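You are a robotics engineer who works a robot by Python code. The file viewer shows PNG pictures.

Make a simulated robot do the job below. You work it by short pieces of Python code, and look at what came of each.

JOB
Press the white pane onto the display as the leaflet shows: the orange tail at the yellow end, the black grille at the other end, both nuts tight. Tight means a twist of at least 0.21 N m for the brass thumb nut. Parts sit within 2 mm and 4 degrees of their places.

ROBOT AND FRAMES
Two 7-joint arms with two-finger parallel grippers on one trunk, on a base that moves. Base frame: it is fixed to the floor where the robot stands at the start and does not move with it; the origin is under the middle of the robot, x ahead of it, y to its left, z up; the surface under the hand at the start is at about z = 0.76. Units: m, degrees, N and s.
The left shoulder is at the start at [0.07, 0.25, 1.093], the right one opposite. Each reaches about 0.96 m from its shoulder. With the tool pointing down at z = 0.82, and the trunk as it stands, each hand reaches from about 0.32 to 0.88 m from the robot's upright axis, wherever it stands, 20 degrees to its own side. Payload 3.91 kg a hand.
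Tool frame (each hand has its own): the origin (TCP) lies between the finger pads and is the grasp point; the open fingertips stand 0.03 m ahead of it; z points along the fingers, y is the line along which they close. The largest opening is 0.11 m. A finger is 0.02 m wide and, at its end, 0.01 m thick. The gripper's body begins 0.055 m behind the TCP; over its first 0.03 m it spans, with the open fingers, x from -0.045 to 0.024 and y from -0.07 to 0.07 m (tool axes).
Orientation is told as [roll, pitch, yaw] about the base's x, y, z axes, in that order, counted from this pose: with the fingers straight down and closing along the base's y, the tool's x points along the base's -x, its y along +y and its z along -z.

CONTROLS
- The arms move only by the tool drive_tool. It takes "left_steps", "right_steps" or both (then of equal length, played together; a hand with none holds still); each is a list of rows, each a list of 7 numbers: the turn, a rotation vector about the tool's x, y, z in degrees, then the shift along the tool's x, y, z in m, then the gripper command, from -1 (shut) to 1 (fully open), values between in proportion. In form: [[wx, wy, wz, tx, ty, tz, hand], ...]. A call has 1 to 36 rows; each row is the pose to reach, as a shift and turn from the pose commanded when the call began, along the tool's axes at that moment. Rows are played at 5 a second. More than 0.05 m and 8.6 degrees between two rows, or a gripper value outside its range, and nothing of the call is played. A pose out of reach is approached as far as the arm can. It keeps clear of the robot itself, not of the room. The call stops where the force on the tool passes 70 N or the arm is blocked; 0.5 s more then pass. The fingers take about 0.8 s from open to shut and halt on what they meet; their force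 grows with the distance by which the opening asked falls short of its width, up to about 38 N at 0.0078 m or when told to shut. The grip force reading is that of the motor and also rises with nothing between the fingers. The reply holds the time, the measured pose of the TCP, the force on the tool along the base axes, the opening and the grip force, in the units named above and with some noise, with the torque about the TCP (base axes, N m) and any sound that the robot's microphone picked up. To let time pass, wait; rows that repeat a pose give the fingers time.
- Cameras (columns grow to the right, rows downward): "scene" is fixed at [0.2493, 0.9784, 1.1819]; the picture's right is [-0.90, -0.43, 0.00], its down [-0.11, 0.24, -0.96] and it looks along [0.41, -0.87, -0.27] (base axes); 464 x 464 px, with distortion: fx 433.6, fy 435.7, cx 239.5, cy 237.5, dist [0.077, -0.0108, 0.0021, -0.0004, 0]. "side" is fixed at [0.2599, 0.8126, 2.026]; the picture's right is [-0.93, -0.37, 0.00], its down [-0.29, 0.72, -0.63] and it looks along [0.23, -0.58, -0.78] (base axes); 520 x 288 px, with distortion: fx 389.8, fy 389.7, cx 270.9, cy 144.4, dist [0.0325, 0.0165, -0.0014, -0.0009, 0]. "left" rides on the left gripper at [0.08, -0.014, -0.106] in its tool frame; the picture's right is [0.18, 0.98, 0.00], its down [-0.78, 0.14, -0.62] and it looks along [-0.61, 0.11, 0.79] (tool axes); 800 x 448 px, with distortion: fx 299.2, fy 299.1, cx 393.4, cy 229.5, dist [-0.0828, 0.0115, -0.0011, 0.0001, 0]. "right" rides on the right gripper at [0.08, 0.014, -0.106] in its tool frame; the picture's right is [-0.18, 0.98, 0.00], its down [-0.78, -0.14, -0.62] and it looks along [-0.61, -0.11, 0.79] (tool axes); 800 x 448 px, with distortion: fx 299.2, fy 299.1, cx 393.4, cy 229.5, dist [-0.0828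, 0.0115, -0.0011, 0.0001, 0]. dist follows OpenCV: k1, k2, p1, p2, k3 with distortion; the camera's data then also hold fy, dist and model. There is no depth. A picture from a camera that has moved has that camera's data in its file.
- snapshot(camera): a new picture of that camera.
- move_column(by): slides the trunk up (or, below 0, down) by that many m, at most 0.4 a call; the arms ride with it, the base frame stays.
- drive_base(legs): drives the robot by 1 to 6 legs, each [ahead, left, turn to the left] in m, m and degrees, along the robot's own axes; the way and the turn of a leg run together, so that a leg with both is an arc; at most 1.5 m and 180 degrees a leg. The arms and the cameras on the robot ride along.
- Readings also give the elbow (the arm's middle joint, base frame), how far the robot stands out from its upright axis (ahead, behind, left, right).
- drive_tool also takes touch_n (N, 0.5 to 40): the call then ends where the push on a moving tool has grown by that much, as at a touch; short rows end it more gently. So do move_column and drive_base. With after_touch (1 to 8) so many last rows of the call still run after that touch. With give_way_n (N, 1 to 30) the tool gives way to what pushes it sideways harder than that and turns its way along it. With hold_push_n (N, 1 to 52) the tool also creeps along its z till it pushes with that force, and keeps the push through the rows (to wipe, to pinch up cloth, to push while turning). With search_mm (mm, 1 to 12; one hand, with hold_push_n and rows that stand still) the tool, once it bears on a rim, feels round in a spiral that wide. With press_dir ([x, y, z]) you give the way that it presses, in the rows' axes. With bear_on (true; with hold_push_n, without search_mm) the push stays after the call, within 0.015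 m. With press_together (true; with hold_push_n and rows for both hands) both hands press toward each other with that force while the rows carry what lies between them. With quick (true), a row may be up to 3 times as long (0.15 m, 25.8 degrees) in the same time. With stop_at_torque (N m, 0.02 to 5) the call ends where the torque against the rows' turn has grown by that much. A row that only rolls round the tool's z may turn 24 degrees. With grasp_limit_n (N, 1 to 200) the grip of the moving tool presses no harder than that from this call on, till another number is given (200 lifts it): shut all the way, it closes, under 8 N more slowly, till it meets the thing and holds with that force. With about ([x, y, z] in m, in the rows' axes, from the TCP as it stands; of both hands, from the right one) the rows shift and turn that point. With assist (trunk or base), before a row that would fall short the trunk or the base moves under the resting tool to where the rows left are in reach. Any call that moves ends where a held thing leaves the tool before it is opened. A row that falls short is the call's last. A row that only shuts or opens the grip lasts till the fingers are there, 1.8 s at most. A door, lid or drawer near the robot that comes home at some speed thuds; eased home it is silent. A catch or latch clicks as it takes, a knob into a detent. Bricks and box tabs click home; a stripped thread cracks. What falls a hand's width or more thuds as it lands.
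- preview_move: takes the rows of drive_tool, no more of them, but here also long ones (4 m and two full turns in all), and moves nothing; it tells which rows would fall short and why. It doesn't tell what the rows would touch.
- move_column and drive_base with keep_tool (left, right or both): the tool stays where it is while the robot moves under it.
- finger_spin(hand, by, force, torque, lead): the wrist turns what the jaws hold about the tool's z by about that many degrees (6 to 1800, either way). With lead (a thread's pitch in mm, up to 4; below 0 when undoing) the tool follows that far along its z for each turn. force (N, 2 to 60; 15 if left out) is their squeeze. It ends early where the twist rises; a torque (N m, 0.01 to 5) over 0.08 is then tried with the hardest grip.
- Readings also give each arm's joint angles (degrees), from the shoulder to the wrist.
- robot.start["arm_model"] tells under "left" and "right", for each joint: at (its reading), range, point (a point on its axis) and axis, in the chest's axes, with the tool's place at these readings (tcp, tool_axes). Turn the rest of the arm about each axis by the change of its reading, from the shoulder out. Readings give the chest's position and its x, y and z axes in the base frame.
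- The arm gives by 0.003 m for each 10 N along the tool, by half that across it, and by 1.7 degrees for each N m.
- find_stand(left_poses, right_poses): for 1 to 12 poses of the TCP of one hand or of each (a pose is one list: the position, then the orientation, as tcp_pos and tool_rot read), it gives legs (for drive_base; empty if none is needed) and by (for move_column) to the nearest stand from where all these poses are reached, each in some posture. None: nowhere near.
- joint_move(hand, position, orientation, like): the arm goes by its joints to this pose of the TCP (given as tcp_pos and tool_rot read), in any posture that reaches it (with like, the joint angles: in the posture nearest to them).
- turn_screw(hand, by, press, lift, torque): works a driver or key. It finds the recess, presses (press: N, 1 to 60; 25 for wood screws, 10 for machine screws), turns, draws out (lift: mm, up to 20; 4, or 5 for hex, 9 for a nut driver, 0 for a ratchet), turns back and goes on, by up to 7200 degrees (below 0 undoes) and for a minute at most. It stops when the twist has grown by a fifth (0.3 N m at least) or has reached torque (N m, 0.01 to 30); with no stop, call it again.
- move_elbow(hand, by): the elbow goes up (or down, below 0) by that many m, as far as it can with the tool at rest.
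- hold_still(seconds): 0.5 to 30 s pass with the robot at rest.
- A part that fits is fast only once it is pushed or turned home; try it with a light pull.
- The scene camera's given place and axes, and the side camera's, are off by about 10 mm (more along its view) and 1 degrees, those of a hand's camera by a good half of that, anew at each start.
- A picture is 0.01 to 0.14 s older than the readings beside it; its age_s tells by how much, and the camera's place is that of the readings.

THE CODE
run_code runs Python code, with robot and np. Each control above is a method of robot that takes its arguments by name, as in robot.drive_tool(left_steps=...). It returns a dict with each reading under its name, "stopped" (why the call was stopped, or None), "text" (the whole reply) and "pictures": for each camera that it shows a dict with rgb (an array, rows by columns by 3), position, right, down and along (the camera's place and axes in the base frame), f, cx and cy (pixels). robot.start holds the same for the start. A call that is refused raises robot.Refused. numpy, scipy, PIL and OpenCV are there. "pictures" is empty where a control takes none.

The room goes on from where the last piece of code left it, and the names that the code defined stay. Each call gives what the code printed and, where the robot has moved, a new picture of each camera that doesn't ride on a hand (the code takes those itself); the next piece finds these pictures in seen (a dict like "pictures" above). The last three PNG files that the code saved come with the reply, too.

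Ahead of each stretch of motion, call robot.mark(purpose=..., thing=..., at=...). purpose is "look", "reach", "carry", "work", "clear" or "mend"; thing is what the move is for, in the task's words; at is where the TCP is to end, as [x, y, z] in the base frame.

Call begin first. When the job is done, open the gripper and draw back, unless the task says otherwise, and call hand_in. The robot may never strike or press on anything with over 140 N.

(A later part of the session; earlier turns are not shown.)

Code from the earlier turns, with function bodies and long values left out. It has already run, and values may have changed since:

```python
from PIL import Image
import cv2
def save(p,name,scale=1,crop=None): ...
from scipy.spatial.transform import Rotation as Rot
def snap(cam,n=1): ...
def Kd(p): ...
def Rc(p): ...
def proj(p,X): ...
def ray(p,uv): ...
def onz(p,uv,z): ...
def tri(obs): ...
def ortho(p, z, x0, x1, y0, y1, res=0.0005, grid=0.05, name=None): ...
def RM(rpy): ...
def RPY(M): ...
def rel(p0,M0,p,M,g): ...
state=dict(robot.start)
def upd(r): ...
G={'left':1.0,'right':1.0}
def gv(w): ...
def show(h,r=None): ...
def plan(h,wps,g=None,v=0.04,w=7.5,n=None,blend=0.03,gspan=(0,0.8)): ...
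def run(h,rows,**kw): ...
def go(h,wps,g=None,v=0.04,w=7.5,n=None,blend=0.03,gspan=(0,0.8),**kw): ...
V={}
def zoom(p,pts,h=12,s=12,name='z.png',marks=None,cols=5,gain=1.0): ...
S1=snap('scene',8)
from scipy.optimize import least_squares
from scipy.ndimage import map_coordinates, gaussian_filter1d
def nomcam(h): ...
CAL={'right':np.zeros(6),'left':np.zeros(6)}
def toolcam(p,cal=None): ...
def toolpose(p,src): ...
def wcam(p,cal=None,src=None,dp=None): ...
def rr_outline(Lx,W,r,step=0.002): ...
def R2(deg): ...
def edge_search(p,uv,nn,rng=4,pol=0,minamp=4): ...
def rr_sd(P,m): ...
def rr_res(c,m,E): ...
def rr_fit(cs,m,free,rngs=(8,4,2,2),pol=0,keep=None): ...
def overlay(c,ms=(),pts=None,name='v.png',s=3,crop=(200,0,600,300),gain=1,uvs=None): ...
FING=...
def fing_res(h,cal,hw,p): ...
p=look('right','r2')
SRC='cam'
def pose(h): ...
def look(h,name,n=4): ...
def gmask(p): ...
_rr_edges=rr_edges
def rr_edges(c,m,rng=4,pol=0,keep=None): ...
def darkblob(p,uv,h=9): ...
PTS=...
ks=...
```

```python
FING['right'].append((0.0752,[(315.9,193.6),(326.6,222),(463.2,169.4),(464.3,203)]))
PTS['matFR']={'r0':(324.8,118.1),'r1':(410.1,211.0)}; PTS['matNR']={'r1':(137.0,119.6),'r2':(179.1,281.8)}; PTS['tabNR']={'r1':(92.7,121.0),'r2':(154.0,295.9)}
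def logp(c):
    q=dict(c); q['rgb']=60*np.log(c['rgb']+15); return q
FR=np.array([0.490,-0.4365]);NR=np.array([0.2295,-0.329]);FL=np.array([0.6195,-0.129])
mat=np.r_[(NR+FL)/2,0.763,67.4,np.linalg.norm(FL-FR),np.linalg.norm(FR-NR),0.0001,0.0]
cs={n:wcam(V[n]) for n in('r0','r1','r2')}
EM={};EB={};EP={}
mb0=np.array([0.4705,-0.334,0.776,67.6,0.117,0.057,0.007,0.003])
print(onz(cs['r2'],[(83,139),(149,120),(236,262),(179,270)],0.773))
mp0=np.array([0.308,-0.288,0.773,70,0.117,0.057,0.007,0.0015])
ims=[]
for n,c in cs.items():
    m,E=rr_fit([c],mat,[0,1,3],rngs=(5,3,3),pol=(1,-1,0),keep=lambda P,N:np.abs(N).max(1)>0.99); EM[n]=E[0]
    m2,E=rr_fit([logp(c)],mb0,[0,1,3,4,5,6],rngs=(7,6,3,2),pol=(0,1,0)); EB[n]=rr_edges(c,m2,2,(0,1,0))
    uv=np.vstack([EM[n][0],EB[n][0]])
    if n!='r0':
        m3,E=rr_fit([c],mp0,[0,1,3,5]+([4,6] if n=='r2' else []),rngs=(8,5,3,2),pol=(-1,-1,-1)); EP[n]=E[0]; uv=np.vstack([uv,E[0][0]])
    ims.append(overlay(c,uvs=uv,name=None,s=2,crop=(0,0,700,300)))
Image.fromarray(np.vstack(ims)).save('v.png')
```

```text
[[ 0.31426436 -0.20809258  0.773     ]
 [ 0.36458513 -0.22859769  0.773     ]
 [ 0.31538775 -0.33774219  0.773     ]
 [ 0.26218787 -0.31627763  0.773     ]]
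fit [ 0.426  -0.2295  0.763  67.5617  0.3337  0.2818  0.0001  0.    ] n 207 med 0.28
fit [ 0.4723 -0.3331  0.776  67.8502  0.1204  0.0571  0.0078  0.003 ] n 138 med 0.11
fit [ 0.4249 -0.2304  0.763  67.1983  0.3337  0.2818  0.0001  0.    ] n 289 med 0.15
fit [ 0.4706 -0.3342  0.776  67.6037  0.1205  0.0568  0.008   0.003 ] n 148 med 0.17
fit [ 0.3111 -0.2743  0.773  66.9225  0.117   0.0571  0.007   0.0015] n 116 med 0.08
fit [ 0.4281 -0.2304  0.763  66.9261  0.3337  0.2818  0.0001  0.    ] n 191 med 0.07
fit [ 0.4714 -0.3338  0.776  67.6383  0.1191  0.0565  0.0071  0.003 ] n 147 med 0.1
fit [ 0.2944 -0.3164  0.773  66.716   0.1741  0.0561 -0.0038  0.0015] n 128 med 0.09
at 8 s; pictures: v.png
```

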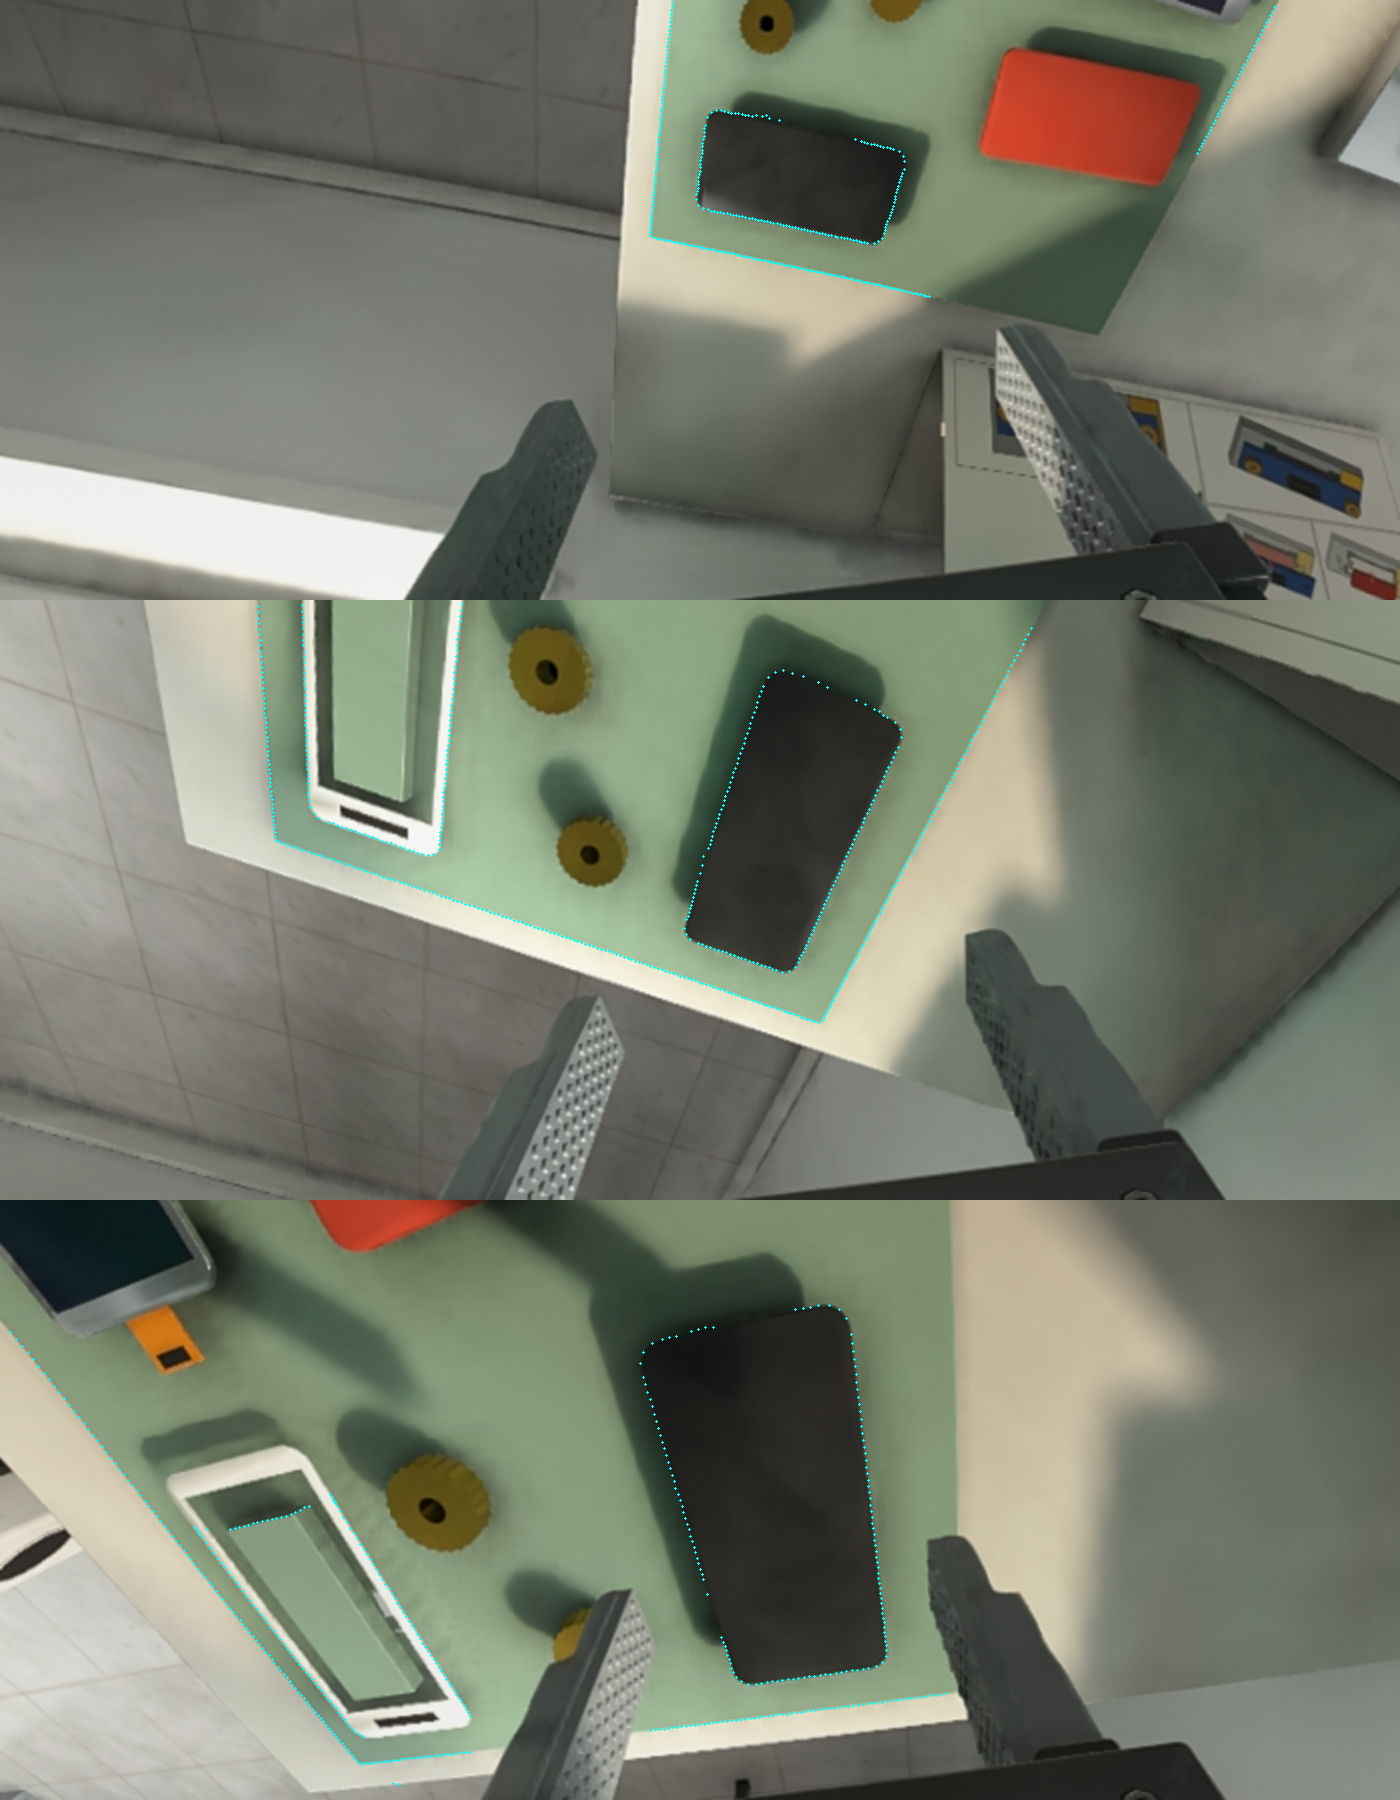

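```python
mp0=np.array([0.3115,-0.2735,0.773,66.8,0.120,0.057,0.007,0.0015])
m3,E=rr_fit([cs['r2']],mp0,[0,1,3,4,5],rngs=(6,4,3,2),pol=(-1,-1,-1)); EP['r2']=E[0]
PTS['matFL']={'r0':(550.3,166.8)}
OBJ={'mat':dict(m=mat.copy(),free=[0,1,2,3,4,5],E=EM),'black':dict(m=np.array([0.471,-0.334,0.776,67.6,0.120,0.057,0.007,0.003]),free=[0,1,2,3,4,5,6,7],E=EB),'pane':dict(m=mp0.copy(),free=[0,1,2,3,4,5,6],E=EP)}
XS=np.array([1e-3,1e-3,1e-3,1,1e-3,1e-3,1e-3,1e-3])
def BA(src='cam',sp=0.0005,sr=0.001,h='right',verbose=True):
    names=sorted({n for o in OBJ.values() for n in o['E']}|{n for o in PTS.values() for n in o})
    pk=[k for k,o in PTS.items() if len(o)>1]
    x0=[CAL[h],[0.0097],np.zeros(6*len(names))]+[o['m'][o['free']] for o in OBJ.values()]+[tri([(wcam(V[n]),uv) for n,uv in PTS[k].items()])[0] for k in pk]
    xs=np.concatenate([np.full(7+6*len(names),1e-3)]+[XS[o['free']] for o in OBJ.values()]+[np.full(3*len(pk),1e-3)])
    cuts=np.cumsum([len(a) for a in x0])[:-1]
    def unp(x):
        a=np.split(x,cuts); ms={}
        for (k,o),v in zip(OBJ.items(),a[3:]): m=o['m'].copy(); m[o['free']]=v; ms[k]=m
        return a[0],a[1][0],dict(zip(names,a[2].reshape(-1,6))),ms,dict(zip(pk,a[3+len(OBJ):]))
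    def f(x):
        cal,hw,dp,ms,X=unp(x)
        c={n:wcam(V[n],cal,src,dp[n]) for n in names}
        out=[cal[:3]/0.004,cal[3:]/0.01,[(hw-0.01)/0.0005],fing_res(h,cal,hw,V[names[0]])]
        for n in names: out+=[dp[n][:3]/sp,dp[n][3:]/sr]
        for k,o in OBJ.items():
            out.append([(ms[k][7]-o['m'][7])/0.001])
            for n,E in o['E'].items():
                r=rr_res(c[n],ms[k],E); r=np.sign(r)*0.4*np.sqrt(np.log1p((r/0.4)**2)); out.append(r/0.3*np.sqrt(10/len(r)))
        for k in pk:
            for n,uv in PTS[k].items(): out.append((proj(c[n],X[k])[0]-uv)/(0.2 if 'nut' in k else 0.4))
        return np.concatenate(out)
    s=least_squares(f,np.concatenate(x0),x_scale=xs)
    sd=np.sqrt(np.abs(np.diag(np.linalg.pinv((s.jac*xs).T@(s.jac*xs)))))*xs
    cal,hw,dp,ms,X=unp(s.x); sds=np.split(sd,cuts)
    if verbose:
        print('==',src,'cost',round(s.cost,2),'cal',cal.round(4),'sd',sds[0].round(4),round(hw,4))
        for n in names: print(' ',n,(dp[n][:3]*1000).round(2),np.degrees(dp[n][3:]).round(2),(toolpose(V[n],src)[0]+dp[n][:3]).round(4))
        for i,k in enumerate(ms): print(' ',k,ms[k].round(4),sds[3+i][:3].round(4))
        for k in X: print(' ',k,X[k].round(4))
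    return cal,dp,ms,X
for src in('tcp','cam'):
    res=BA(src,0.0003,0.0007)
res=BA('cam',0.002,0.003)
```

```text
fit [ 0.3134 -0.2722  0.773  66.6794  0.12    0.056   0.007   0.0015] n 164 med 0.08
== tcp cost 38.05 cal [0.0005 0.0026 0.0032 0.0016 0.003  0.0052] sd [0.0003 0.0003 0.0002 0.0015 0.0016 0.0019] 0.0095
  r0 [-0.06 -0.36 -0.23] [-0.03  0.01  0.  ] [ 0.4655 -0.3414  1.0624]
  r1 [ 0.58 -0.3   0.6 ] [-0.02 -0.02 -0.  ] [ 0.4698 -0.3339  0.9307]
  r2 [-0.52  0.66 -0.36] [ 0.01 -0.    0.  ] [ 0.4714 -0.3346  0.8446]
  mat [ 0.4234 -0.2309  0.7611 67.1497  0.3331  0.2821  0.0001  0.    ] [0.0007 0.0004 0.0009]
  black [ 0.4697 -0.3349  0.7725 67.6589  0.1216  0.0578  0.0076  0.0029] [0.0003 0.0003 0.001 ]
  pane [ 0.3106 -0.2722  0.7717 66.8897  0.1209  0.0571  0.007   0.0015] [0.0009 0.0004 0.0009]
  nut1 [ 0.3854 -0.3376  0.7766]
  nut2 [ 0.3825 -0.2677  0.7759]
  matFR [ 0.489  -0.439   0.7606]
  matNR [ 0.2292 -0.329   0.7618]
  tabNR [ 0.1788 -0.3281  0.7591]
== cam cost 28.47 cal [0.     0.0028 0.0028 0.0022 0.0072 0.0054] sd [0.0003 0.0003 0.0002 0.0015 0.0016 0.0019] 0.0096
  r0 [-0.3  -0.12 -0.07] [-0.01  0.03 -0.01] [ 0.4674 -0.3417  1.0611]
  r1 [ 0.35  0.04 -0.21] [-0.   -0.04 -0.01] [ 0.4714 -0.3345  0.9315]
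  r2 [-0.04  0.08  0.28] [0.   0.04 0.02] [ 0.472  -0.3346  0.8449]
  mat [ 0.4235 -0.2307  0.7607 67.2328  0.333   0.284   0.0001  0.    ] [0.0007 0.0004 0.0009]
  black [ 0.4706 -0.3345  0.7732 67.6133  0.1212  0.0577  0.0075  0.0028] [0.0003 0.0003 0.001 ]
  pane [ 0.3102 -0.2719  0.7712 66.9916  0.1215  0.0577  0.0071  0.0015] [0.0009 0.0004 0.0009]
  nut1 [ 0.3865 -0.3374  0.7775]
  nut2 [ 0.3832 -0.2673  0.7763]
  matFR [ 0.49   -0.4387  0.7605]
  matNR [ 0.2276 -0.3291  0.7605]
  tabNR [ 0.1758 -0.3283  0.7572]
== cam cost 21.45 cal [ 0.0007  0.0022  0.0032 -0.0009  0.0021  0.004 ] sd [0.0004 0.0006 0.0003 0.0028 0.0029 0.0023] 0.0096
  r0 [-0.81 -0.77 -0.81] [-0.02  0.01 -0.06] [ 0.4669 -0.3423  1.0604]
  r1 [ 0.39  0.52 -0.13] [-0.04 -0.06  0.  ] [ 0.4714 -0.334   0.9316]
  r2 [0.43 0.25 0.94] [0.08 0.08 0.06] [ 0.4725 -0.3344  0.8455]
  mat [ 0.425  -0.2312  0.7629 67.1868  0.3308  0.2809  0.0001  0.    ] [0.0015 0.0014 0.0034]
  black [ 0.4711 -0.3343  0.7747 67.7095  0.1207  0.0574  0.0074  0.0029] [0.0012 0.0014 0.0033]
  pane [ 0.3126 -0.2722  0.7734 66.9692  0.1204  0.0568  0.007   0.0015] [0.0023 0.0013 0.0033]
  nut1 [ 0.3874 -0.3373  0.7785]
  nut2 [ 0.3844 -0.2676  0.7779]
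  matFR [ 0.4905 -0.4379  0.7626]
  matNR [ 0.2316 -0.3288  0.7634]
  tabNR [ 0.1812 -0.328   0.7606]
at 8 s; pictures: none, as the robot has not moved
```

```python
cal,dp,ms,X=BA('cam',0.0006,0.001,verbose=False); CAL['right']=cal
for k in ms: OBJ[k]['m'][:7]=ms[k][:7]
print(cal,ms['black'])
r=go('right',[[0.4707,-0.3345,0.801,0,0,-112.35]],g=gv(0.070),v=0.025)
p=look('right','r3'); save(p,'r.png',2)
c=wcam(p)
m2,E=rr_fit([logp(c)],ms['black'],[0,1,2,3],rngs=(6,3,2),pol=(0,1,0)); EB['r3']=rr_edges(c,m2,2,(0,1,0))
m,E=rr_fit([c],ms['mat'],[0,1,3],rngs=(5,3,3),pol=(1,-1,0),keep=lambda P,N:np.abs(N).max(1)>0.99); EM['r3']=E[0]
m3,E=rr_fit([c],ms['pane'],[0,1,3],rngs=(5,3,2),pol=(-1,-1,-1)); EP['r3']=E[0]
PTS['nut2']['r3']=darkblob(p,proj(c,X['nut2'])[0],11)
overlay(c,uvs=np.vstack([EB['r3'][0],EM['r3'][0],EP['r3'][0],PTS['nut2']['r3']]),s=3,crop=(0,0,600,330))
res=BA('cam',0.0003,0.0007);res=BA('tcp',0.0003,0.0007)
```

```text
[0.00030975 0.00265733 0.00299797 0.0015646  0.00493986 0.00510889] [ 0.47077534 -0.33445935  0.77385455 67.63441831  0.12098253  0.0575193   0.00744566  0.00286213]
t 8.9 stopped: None | right [0.4696, -0.3351, 0.7985] [-0.1, 0.0, -112.2] F [0.0, -0.1, 0.5] T [0.03, 0.0, -0.01] open 0.072 gf 0.0 J [50.4, 63.9, -74.4, 114.4, -114.1, 78.5, -17.2] []
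r3 settled tcp [ 0.472  -0.3342  0.7994] [  -0.06   -0.13 -112.24]
fit [ 0.4723 -0.3346  0.7727 67.7506  0.121   0.0575  0.0074  0.0029] n 135 med 0.1
fit [ 0.4262 -0.2285  0.7616 67.8684  0.332   0.2827  0.0001  0.    ] n 121 med 0.42
fit [ 0.3136 -0.2721  0.7722 67.1264  0.121   0.0573  0.007   0.0015] n 160 med 0.42
== cam cost 45.3 cal [0.0002 0.0027 0.0029 0.0016 0.0057 0.0051] sd [0.0002 0.0003 0.0002 0.0012 0.0011 0.0019] 0.0096
  r0 [-0.28 -0.31 -0.02] [-0.03  0.03 -0.01] [ 0.4674 -0.3418  1.0612]
  r1 [ 0.71  0.2  -0.25] [ 0.   -0.07 -0.01] [ 0.4717 -0.3343  0.9314]
  r2 [0.6  0.14 0.18] [0.01 0.02 0.02] [ 0.4727 -0.3345  0.8448]
  r3 [-1.03 -0.03  0.09] [-0.01  0.02  0.  ] [ 0.4709 -0.3343  0.7995]
  mat [ 0.4242 -0.2308  0.7604 67.2007  0.3332  0.2839  0.0001  0.    ] [0.0005 0.0003 0.0006]
  black [ 0.4711 -0.3347  0.7726 67.6819  0.1214  0.0578  0.0072  0.0027] [0.0002 0.0003 0.0006]
  pane [ 0.3108 -0.2719  0.771  66.9988  0.1215  0.0574  0.007   0.0015] [0.0006 0.0004 0.0006]
  nut1 [ 0.3869 -0.3375  0.7771]
  nut2 [ 0.3837 -0.2673  0.7758]
  matFR [ 0.4905 -0.4389  0.7604]
  matNR [ 0.2284 -0.3292  0.7604]
  tabNR [ 0.1768 -0.3283  0.7573]
== tcp cost 64.84 cal [0.0006 0.0024 0.0033 0.0005 0.002  0.0048] sd [0.0002 0.0003 0.0002 0.0012 0.0011 0.0019] 0.0095
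  r0 [ 0.15 -0.57 -0.12] [-0.05 -0.01 -0.  ] [ 0.4657 -0.3416  1.0625]
  r1 [ 1.05 -0.11  0.61] [-0.01 -0.05 -0.01] [ 0.4702 -0.3337  0.9307]
  r2 [ 0.3   0.81 -0.4 ] [ 0.02 -0.02 -0.01] [ 0.4722 -0.3345  0.8446]
  r3 [-1.5  -0.13 -0.1 ] [0.01 0.02 0.03] [ 0.4705 -0.3344  0.7993]
  mat [ 0.4244 -0.2309  0.7608 67.1029  0.3335  0.2821  0.0001  0.    ] [0.0005 0.0003 0.0006]
  black [ 0.4704 -0.3351  0.7721 67.7207  0.1217  0.0579  0.0073  0.0029] [0.0002 0.0003 0.0006]
  pane [ 0.3112 -0.2723  0.7713 66.8846  0.121   0.0569  0.007   0.0015] [0.0006 0.0004 0.0006]
  nut1 [ 0.386  -0.3377  0.7763]
  nut2 [ 0.3831 -0.2676  0.7755]
  matFR [ 0.4897 -0.4391  0.7606]
  matNR [ 0.2301 -0.329   0.7615]
  tabNR [ 0.1798 -0.3281  0.7588]
at 9 s; pictures: scene, side, r.png, v.png
```

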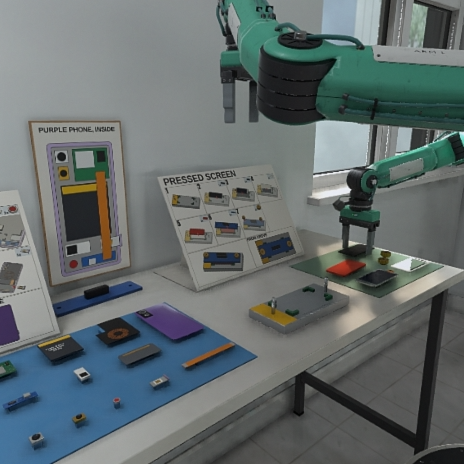

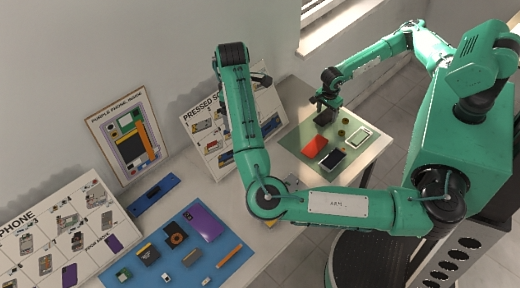

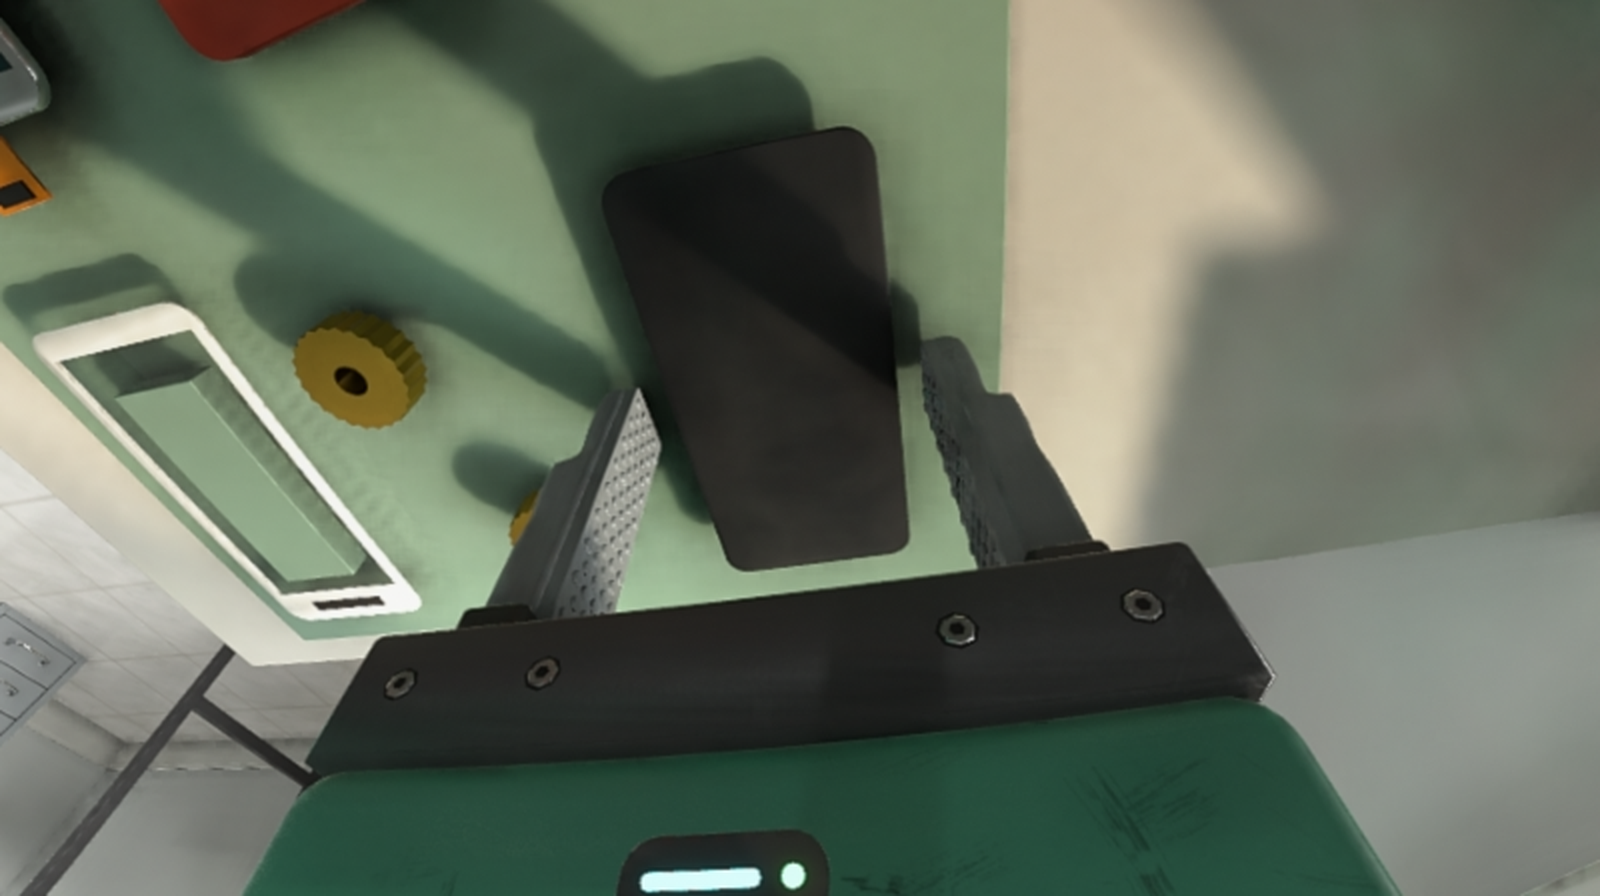

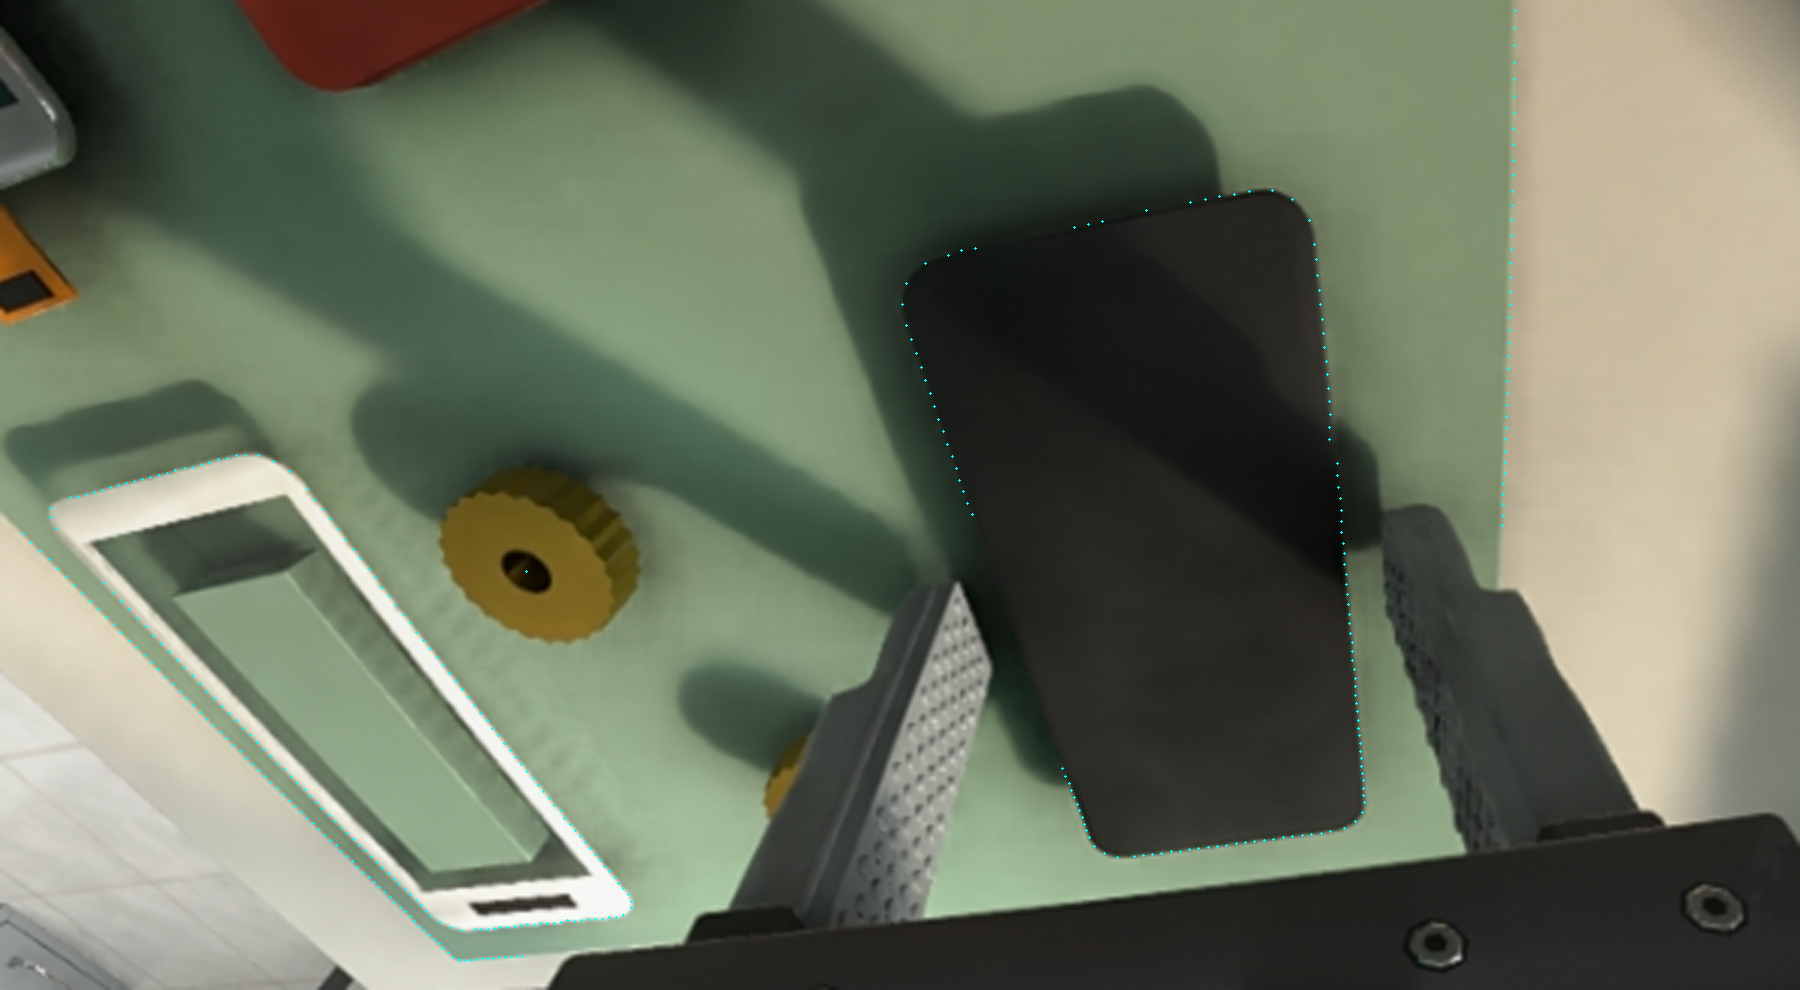

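```python
cal,dp,ms,X=BA('cam',0.001,0.0015); CAL['right']=cal
for k in ms: OBJ[k]['m'][:7]=ms[k][:7]
CMD={'right':(np.array([0.4708,-0.3344,0.7994]),np.array([-0.05,-0.05,-112.25])),'left':(np.array([0.653,0.1154,1.1897]),np.array([0.1,0.1,0.1]))}
def pose(h): return CMD[h][0].copy(),CMD[h][1].copy()
def meas(h):
    q=dict(robot.snapshot(camera=h)['pictures'][h]); q['hand']=h
    t,M=toolpose(q,'cam'); e=RPY(M); e2=np.array(state[h+'_tool_rot'],float); e2[2]+=360*np.round((e[2]-e2[2])/360)
    return (t+np.array(state[h+'_tcp_pos']))/2,(e+e2)/2
def run(h,rows,**kw):
    p0,e0=pose(h); M0=RM(e0)
    r=upd(robot.drive_tool(**{h+'_steps':rows},**kw)); G[h]=rows[-1][6]; show(h,r)
    a=np.array(rows[-1]); CMD[h]=(p0+M0@a[3:6],RPY(M0@Rot.from_rotvec(a[:3],degrees=True).as_matrix()))
    if r['stopped'] or 'hold_push_n' in kw or 'give_way_n' in kw:
        t,e=meas(h); CMD[h]=(t,CMD[h][1] if np.abs(CMD[h][1]-e).max()<0.5 else e); print('CMD reset',t.round(4))
    extra={k:v for k,v in r.items() if k not in robot.start and k not in('pictures',)}
    if extra: print(extra)
    return r
def look(h,name,n=4):
    p=snap(h,n); p['hand']=h; t,M=toolpose(p,'cam'); p['open']=state[h+'_opening']; V[name]=p
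    p['cmd']=pose(h); p['read']=(np.array(state[h+'_tcp_pos']),np.array(state[h+'_tool_rot']))
    p['tcp']=(t+p['cmd'][0]+p['read'][0])/3; p['rot']=RPY(Rot.from_matrix([M,RM(p['cmd'][1]),RM(p['read'][1])]).mean().as_matrix())
    print(name,'cam',t.round(4),RPY(M).round(2),'cmd',p['cmd'][0].round(4),p['cmd'][1].round(2),'avg',p['tcp'].round(4)); return p
for n in('r0','r1','r2'):
    t,M=toolpose(V[n],'cam'); V[n]['tcp']=(V[n]['tcp']+t)/2; V[n]['rot']=(V[n]['rot']+RPY(M))/2
V['r3']['tcp']=np.array([0.4708,-0.3346,0.799]); V['r3']['rot']=np.array([-0.08,-0.06,-112.22])
SRC='tcp'
r=run('right',[[0,0,0,0,0,0,-1]],grasp_limit_n=14)
p=look('right','r4'); save(p,'r.png',4,(250,40,550,320))
```

```text
== cam cost 29.31 cal [0.0004 0.0026 0.0031 0.0014 0.0037 0.0051] sd [0.0003 0.0004 0.0002 0.0018 0.0016 0.002 ] 0.0095
  r0 [-0.68 -0.55 -0.32] [-0.01  0.02 -0.03] [ 0.467  -0.3421  1.0609]
  r1 [ 0.82  0.44 -0.3 ] [-0.02 -0.07 -0.01] [ 0.4718 -0.3341  0.9314]
  r2 [0.84 0.23 0.34] [0.02 0.03 0.05] [ 0.4729 -0.3345  0.8449]
  r3 [-0.97 -0.12  0.28] [ 0.02  0.03 -0.  ] [ 0.471  -0.3343  0.7997]
  mat [ 0.4245 -0.2311  0.7611 67.1753  0.3324  0.283   0.0001  0.    ] [0.0008 0.0007 0.0013]
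  black [ 0.4713 -0.3348  0.7729 67.6878  0.1213  0.0577  0.0072  0.0027] [0.0005 0.0006 0.0013]
  pane [ 0.3116 -0.272   0.7717 66.9278  0.1211  0.0572  0.007   0.0015] [0.0011 0.0006 0.0013]
  nut1 [ 0.3871 -0.3376  0.777 ]
  nut2 [ 0.3841 -0.2674  0.7763]
  matFR [ 0.4907 -0.4389  0.7606]
  matNR [ 0.2297 -0.329   0.7615]
  tabNR [ 0.1786 -0.3281  0.7585]
t 10.8 stopped: None | right [0.4695, -0.3356, 0.7981] [0.1, 0.2, -112.2] F [0.7, 0.3, 0.3] T [-0.03, -0.01, 0.03] open 0.0576 gf 11.4 J [50.2, 64.1, -74.3, 114.5, -114.3, 78.2, -17.2] []
{'left_mean force': [-0.03, 0.05, 0.07], 'right_mean force': [0.05, -0.13, 0.11], "right joints allow a turn about the tool's z of": [190.0, -160.0]}
r4 cam [ 0.4703 -0.3351  0.7994] [   0.17    0.14 -112.26] cmd [ 0.4708 -0.3344  0.7994] [  -0.05   -0.05 -112.25] avg [ 0.4702 -0.335   0.799 ]
at 11 s; pictures: scene, side, r.png
```

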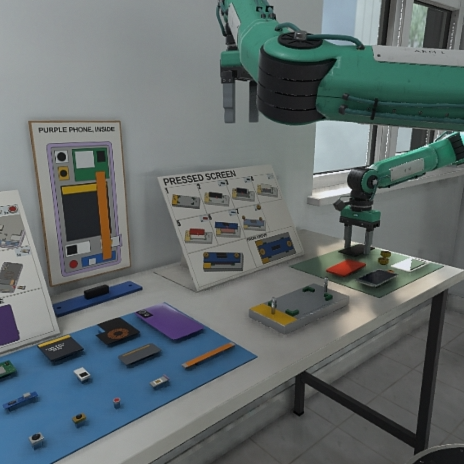

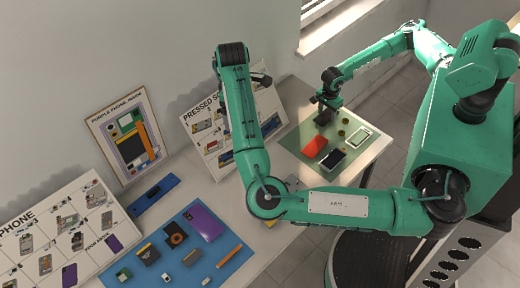

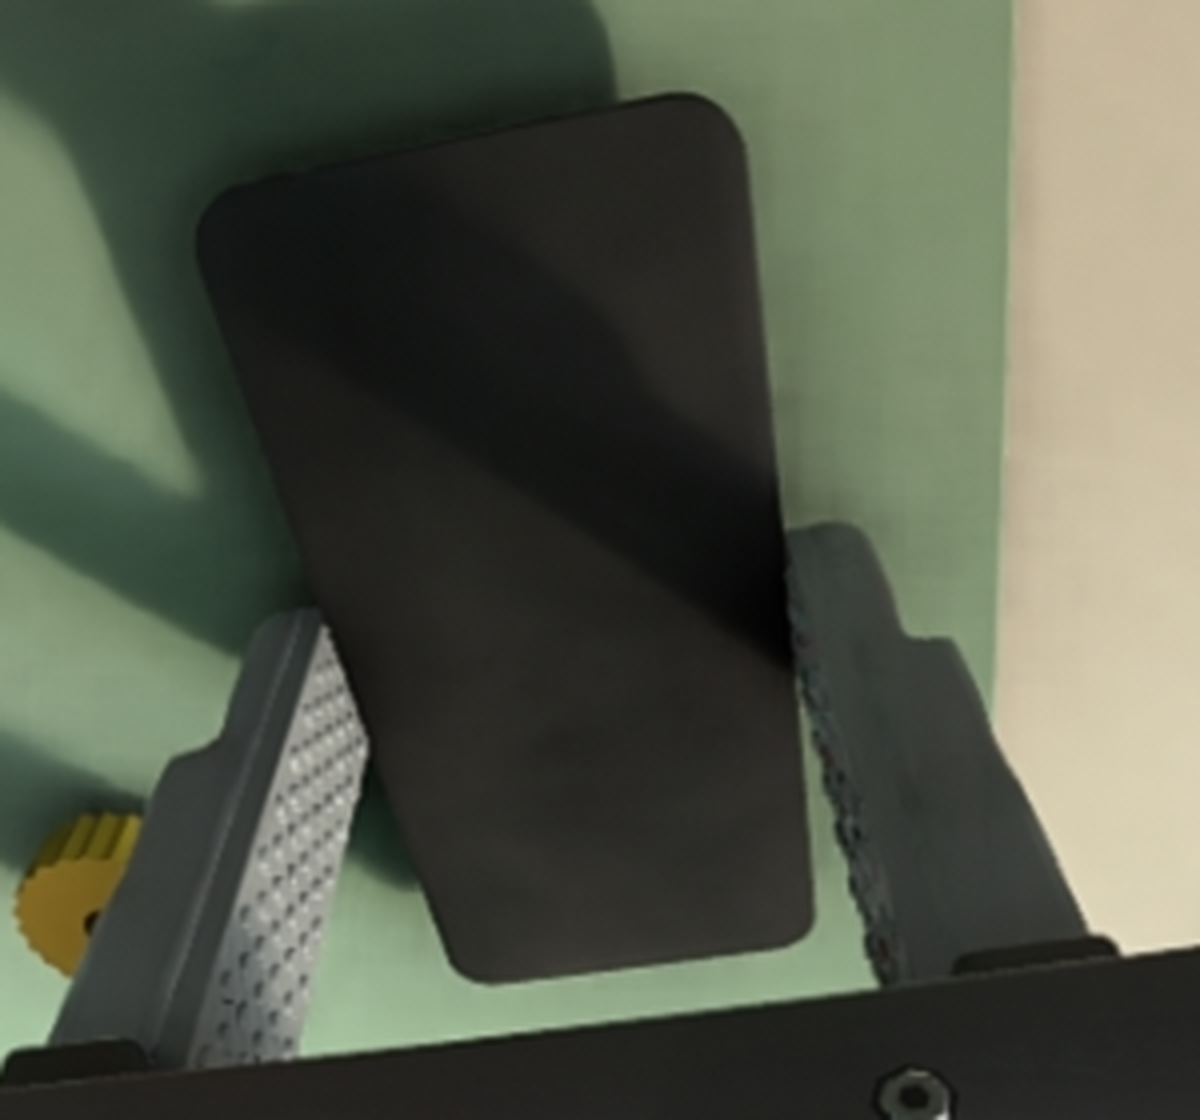

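```python
c0=wcam(V['r0'])
# refine the fixed cameras on the mat corners and parts
m=OBJ['mat']['m']; cor=np.array([[-1,-1],[-1,1],[1,1],[1,-1]])*m[4:6]/2@R2(m[3]).T+m[:2]; cor=np.c_[cor,np.full(4,m[2])]; print(cor)
print(proj(S1,cor))
save(V['r0'],'r.png',8,(650,0,800,135))
save(S1,'s.png',10,(240,270,360,340))
ortho(c0,0.780,0.42,0.62,-0.02,0.24,0.00025,0.02,'o.png');
```

```text
[[ 0.49048635 -0.43913752  0.76108623]
 [ 0.22968714 -0.32937535  0.76108623]
 [ 0.35861031 -0.02304885  0.76108623]
 [ 0.61940952 -0.13281102  0.76108623]]
[[356.70321482 248.56728834]
 [444.22811296 270.67541665]
 [379.7874417  302.4287936 ]
 [289.25837965 271.30626692]]
at 11 s; pictures: r.png, s.png, o.png
```

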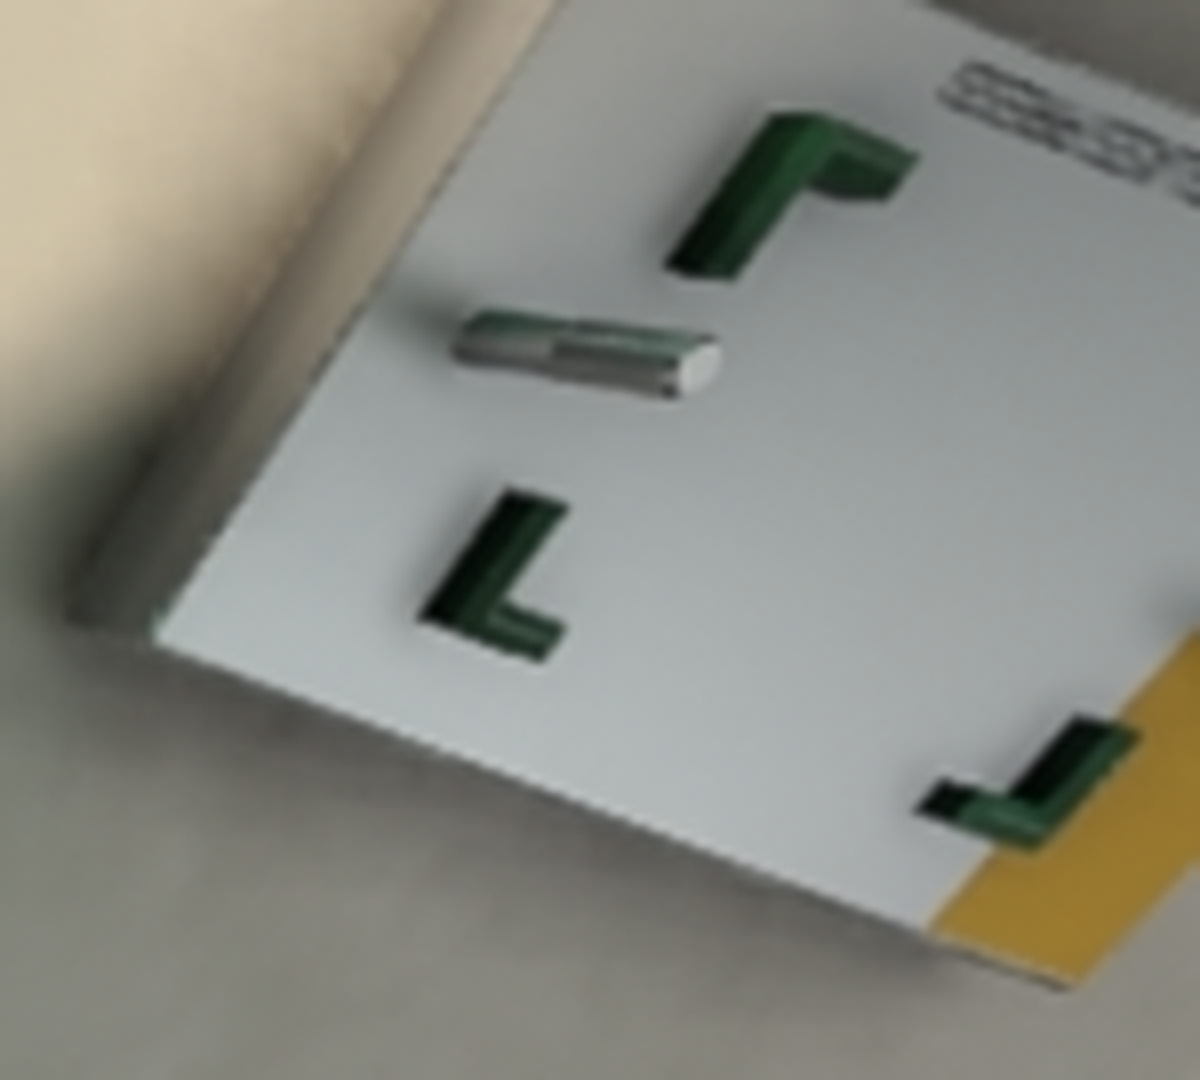

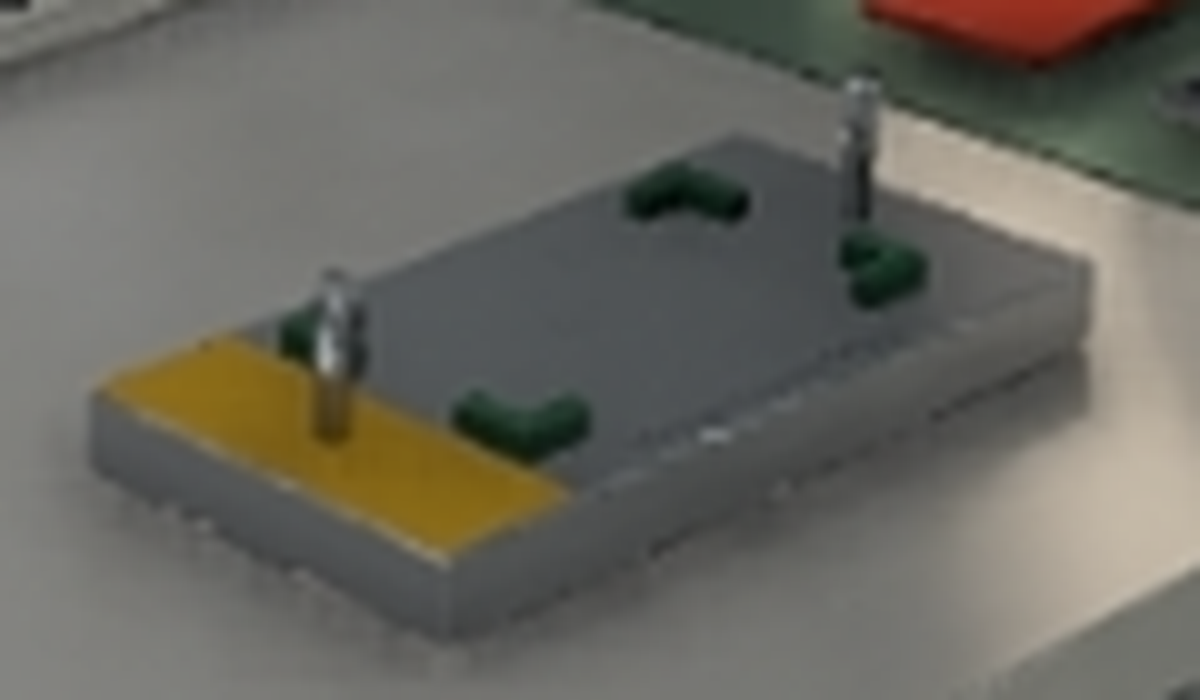

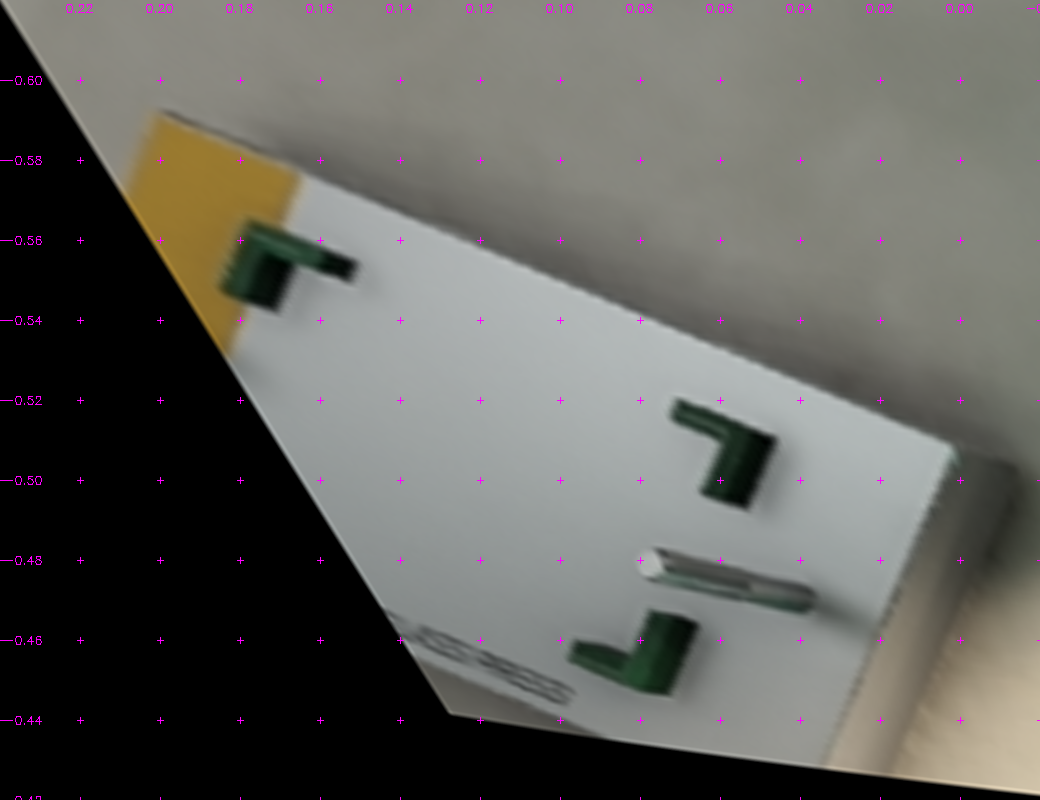

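```python
robot.mark(purpose='carry',thing='black pad',at=[0.504,0.119,0.811])
r=go('right',[[0.4708,-0.3344,0.85,0,0,-112.3],[0.477,-0.22,0.882,0,0,-112.4],[0.490,0.012,0.882,0,0,-112.7]],blend=0.035)
p=look('right','r5'); save(p,'r.png',2)
r=go('right',[[0.504,0.119,0.866,0,0,-112.7]])
p=look('right','r6'); save(p,'r2.png',2)
```

```text
t 14.0 stopped: None | right [0.4895, 0.0123, 0.8833] [0.1, 0.0, -112.8] F [0.3, 0.3, 0.0] T [-0.02, -0.01, 0.0] open 0.0576 gf 11.3 J [63.5, 17.1, -78.0, 104.5, -114.2, 99.3, 15.4] []
{"right joints allow a turn about the tool's z of": [160.0, -190.0]}
r5 cam [0.4902 0.0127 0.8821] [   0.19    0.03 -112.82] cmd [0.49  0.012 0.882] [   0.     0.  -112.7] avg [0.4899 0.0123 0.8825]
t 15.5 stopped: None | right [0.5019, 0.1181, 0.8644] [0.1, -0.1, -112.8] F [-0.4, 0.2, -1.1] T [0.02, 0.02, -0.01] open 0.0576 gf 11.2 J [64.4, 2.1, -80.7, 88.5, -116.3, 96.8, 15.5] []
{"right joints allow a turn about the tool's z of": [170.0, -190.0]}
r6 cam [0.5035 0.1179 0.8633] [   0.1    -0.13 -112.93] cmd [0.504 0.119 0.866] [   0.     0.  -112.7] avg [0.5031 0.1183 0.8646]
at 16 s; pictures: scene, side, r.png, r2.png
```

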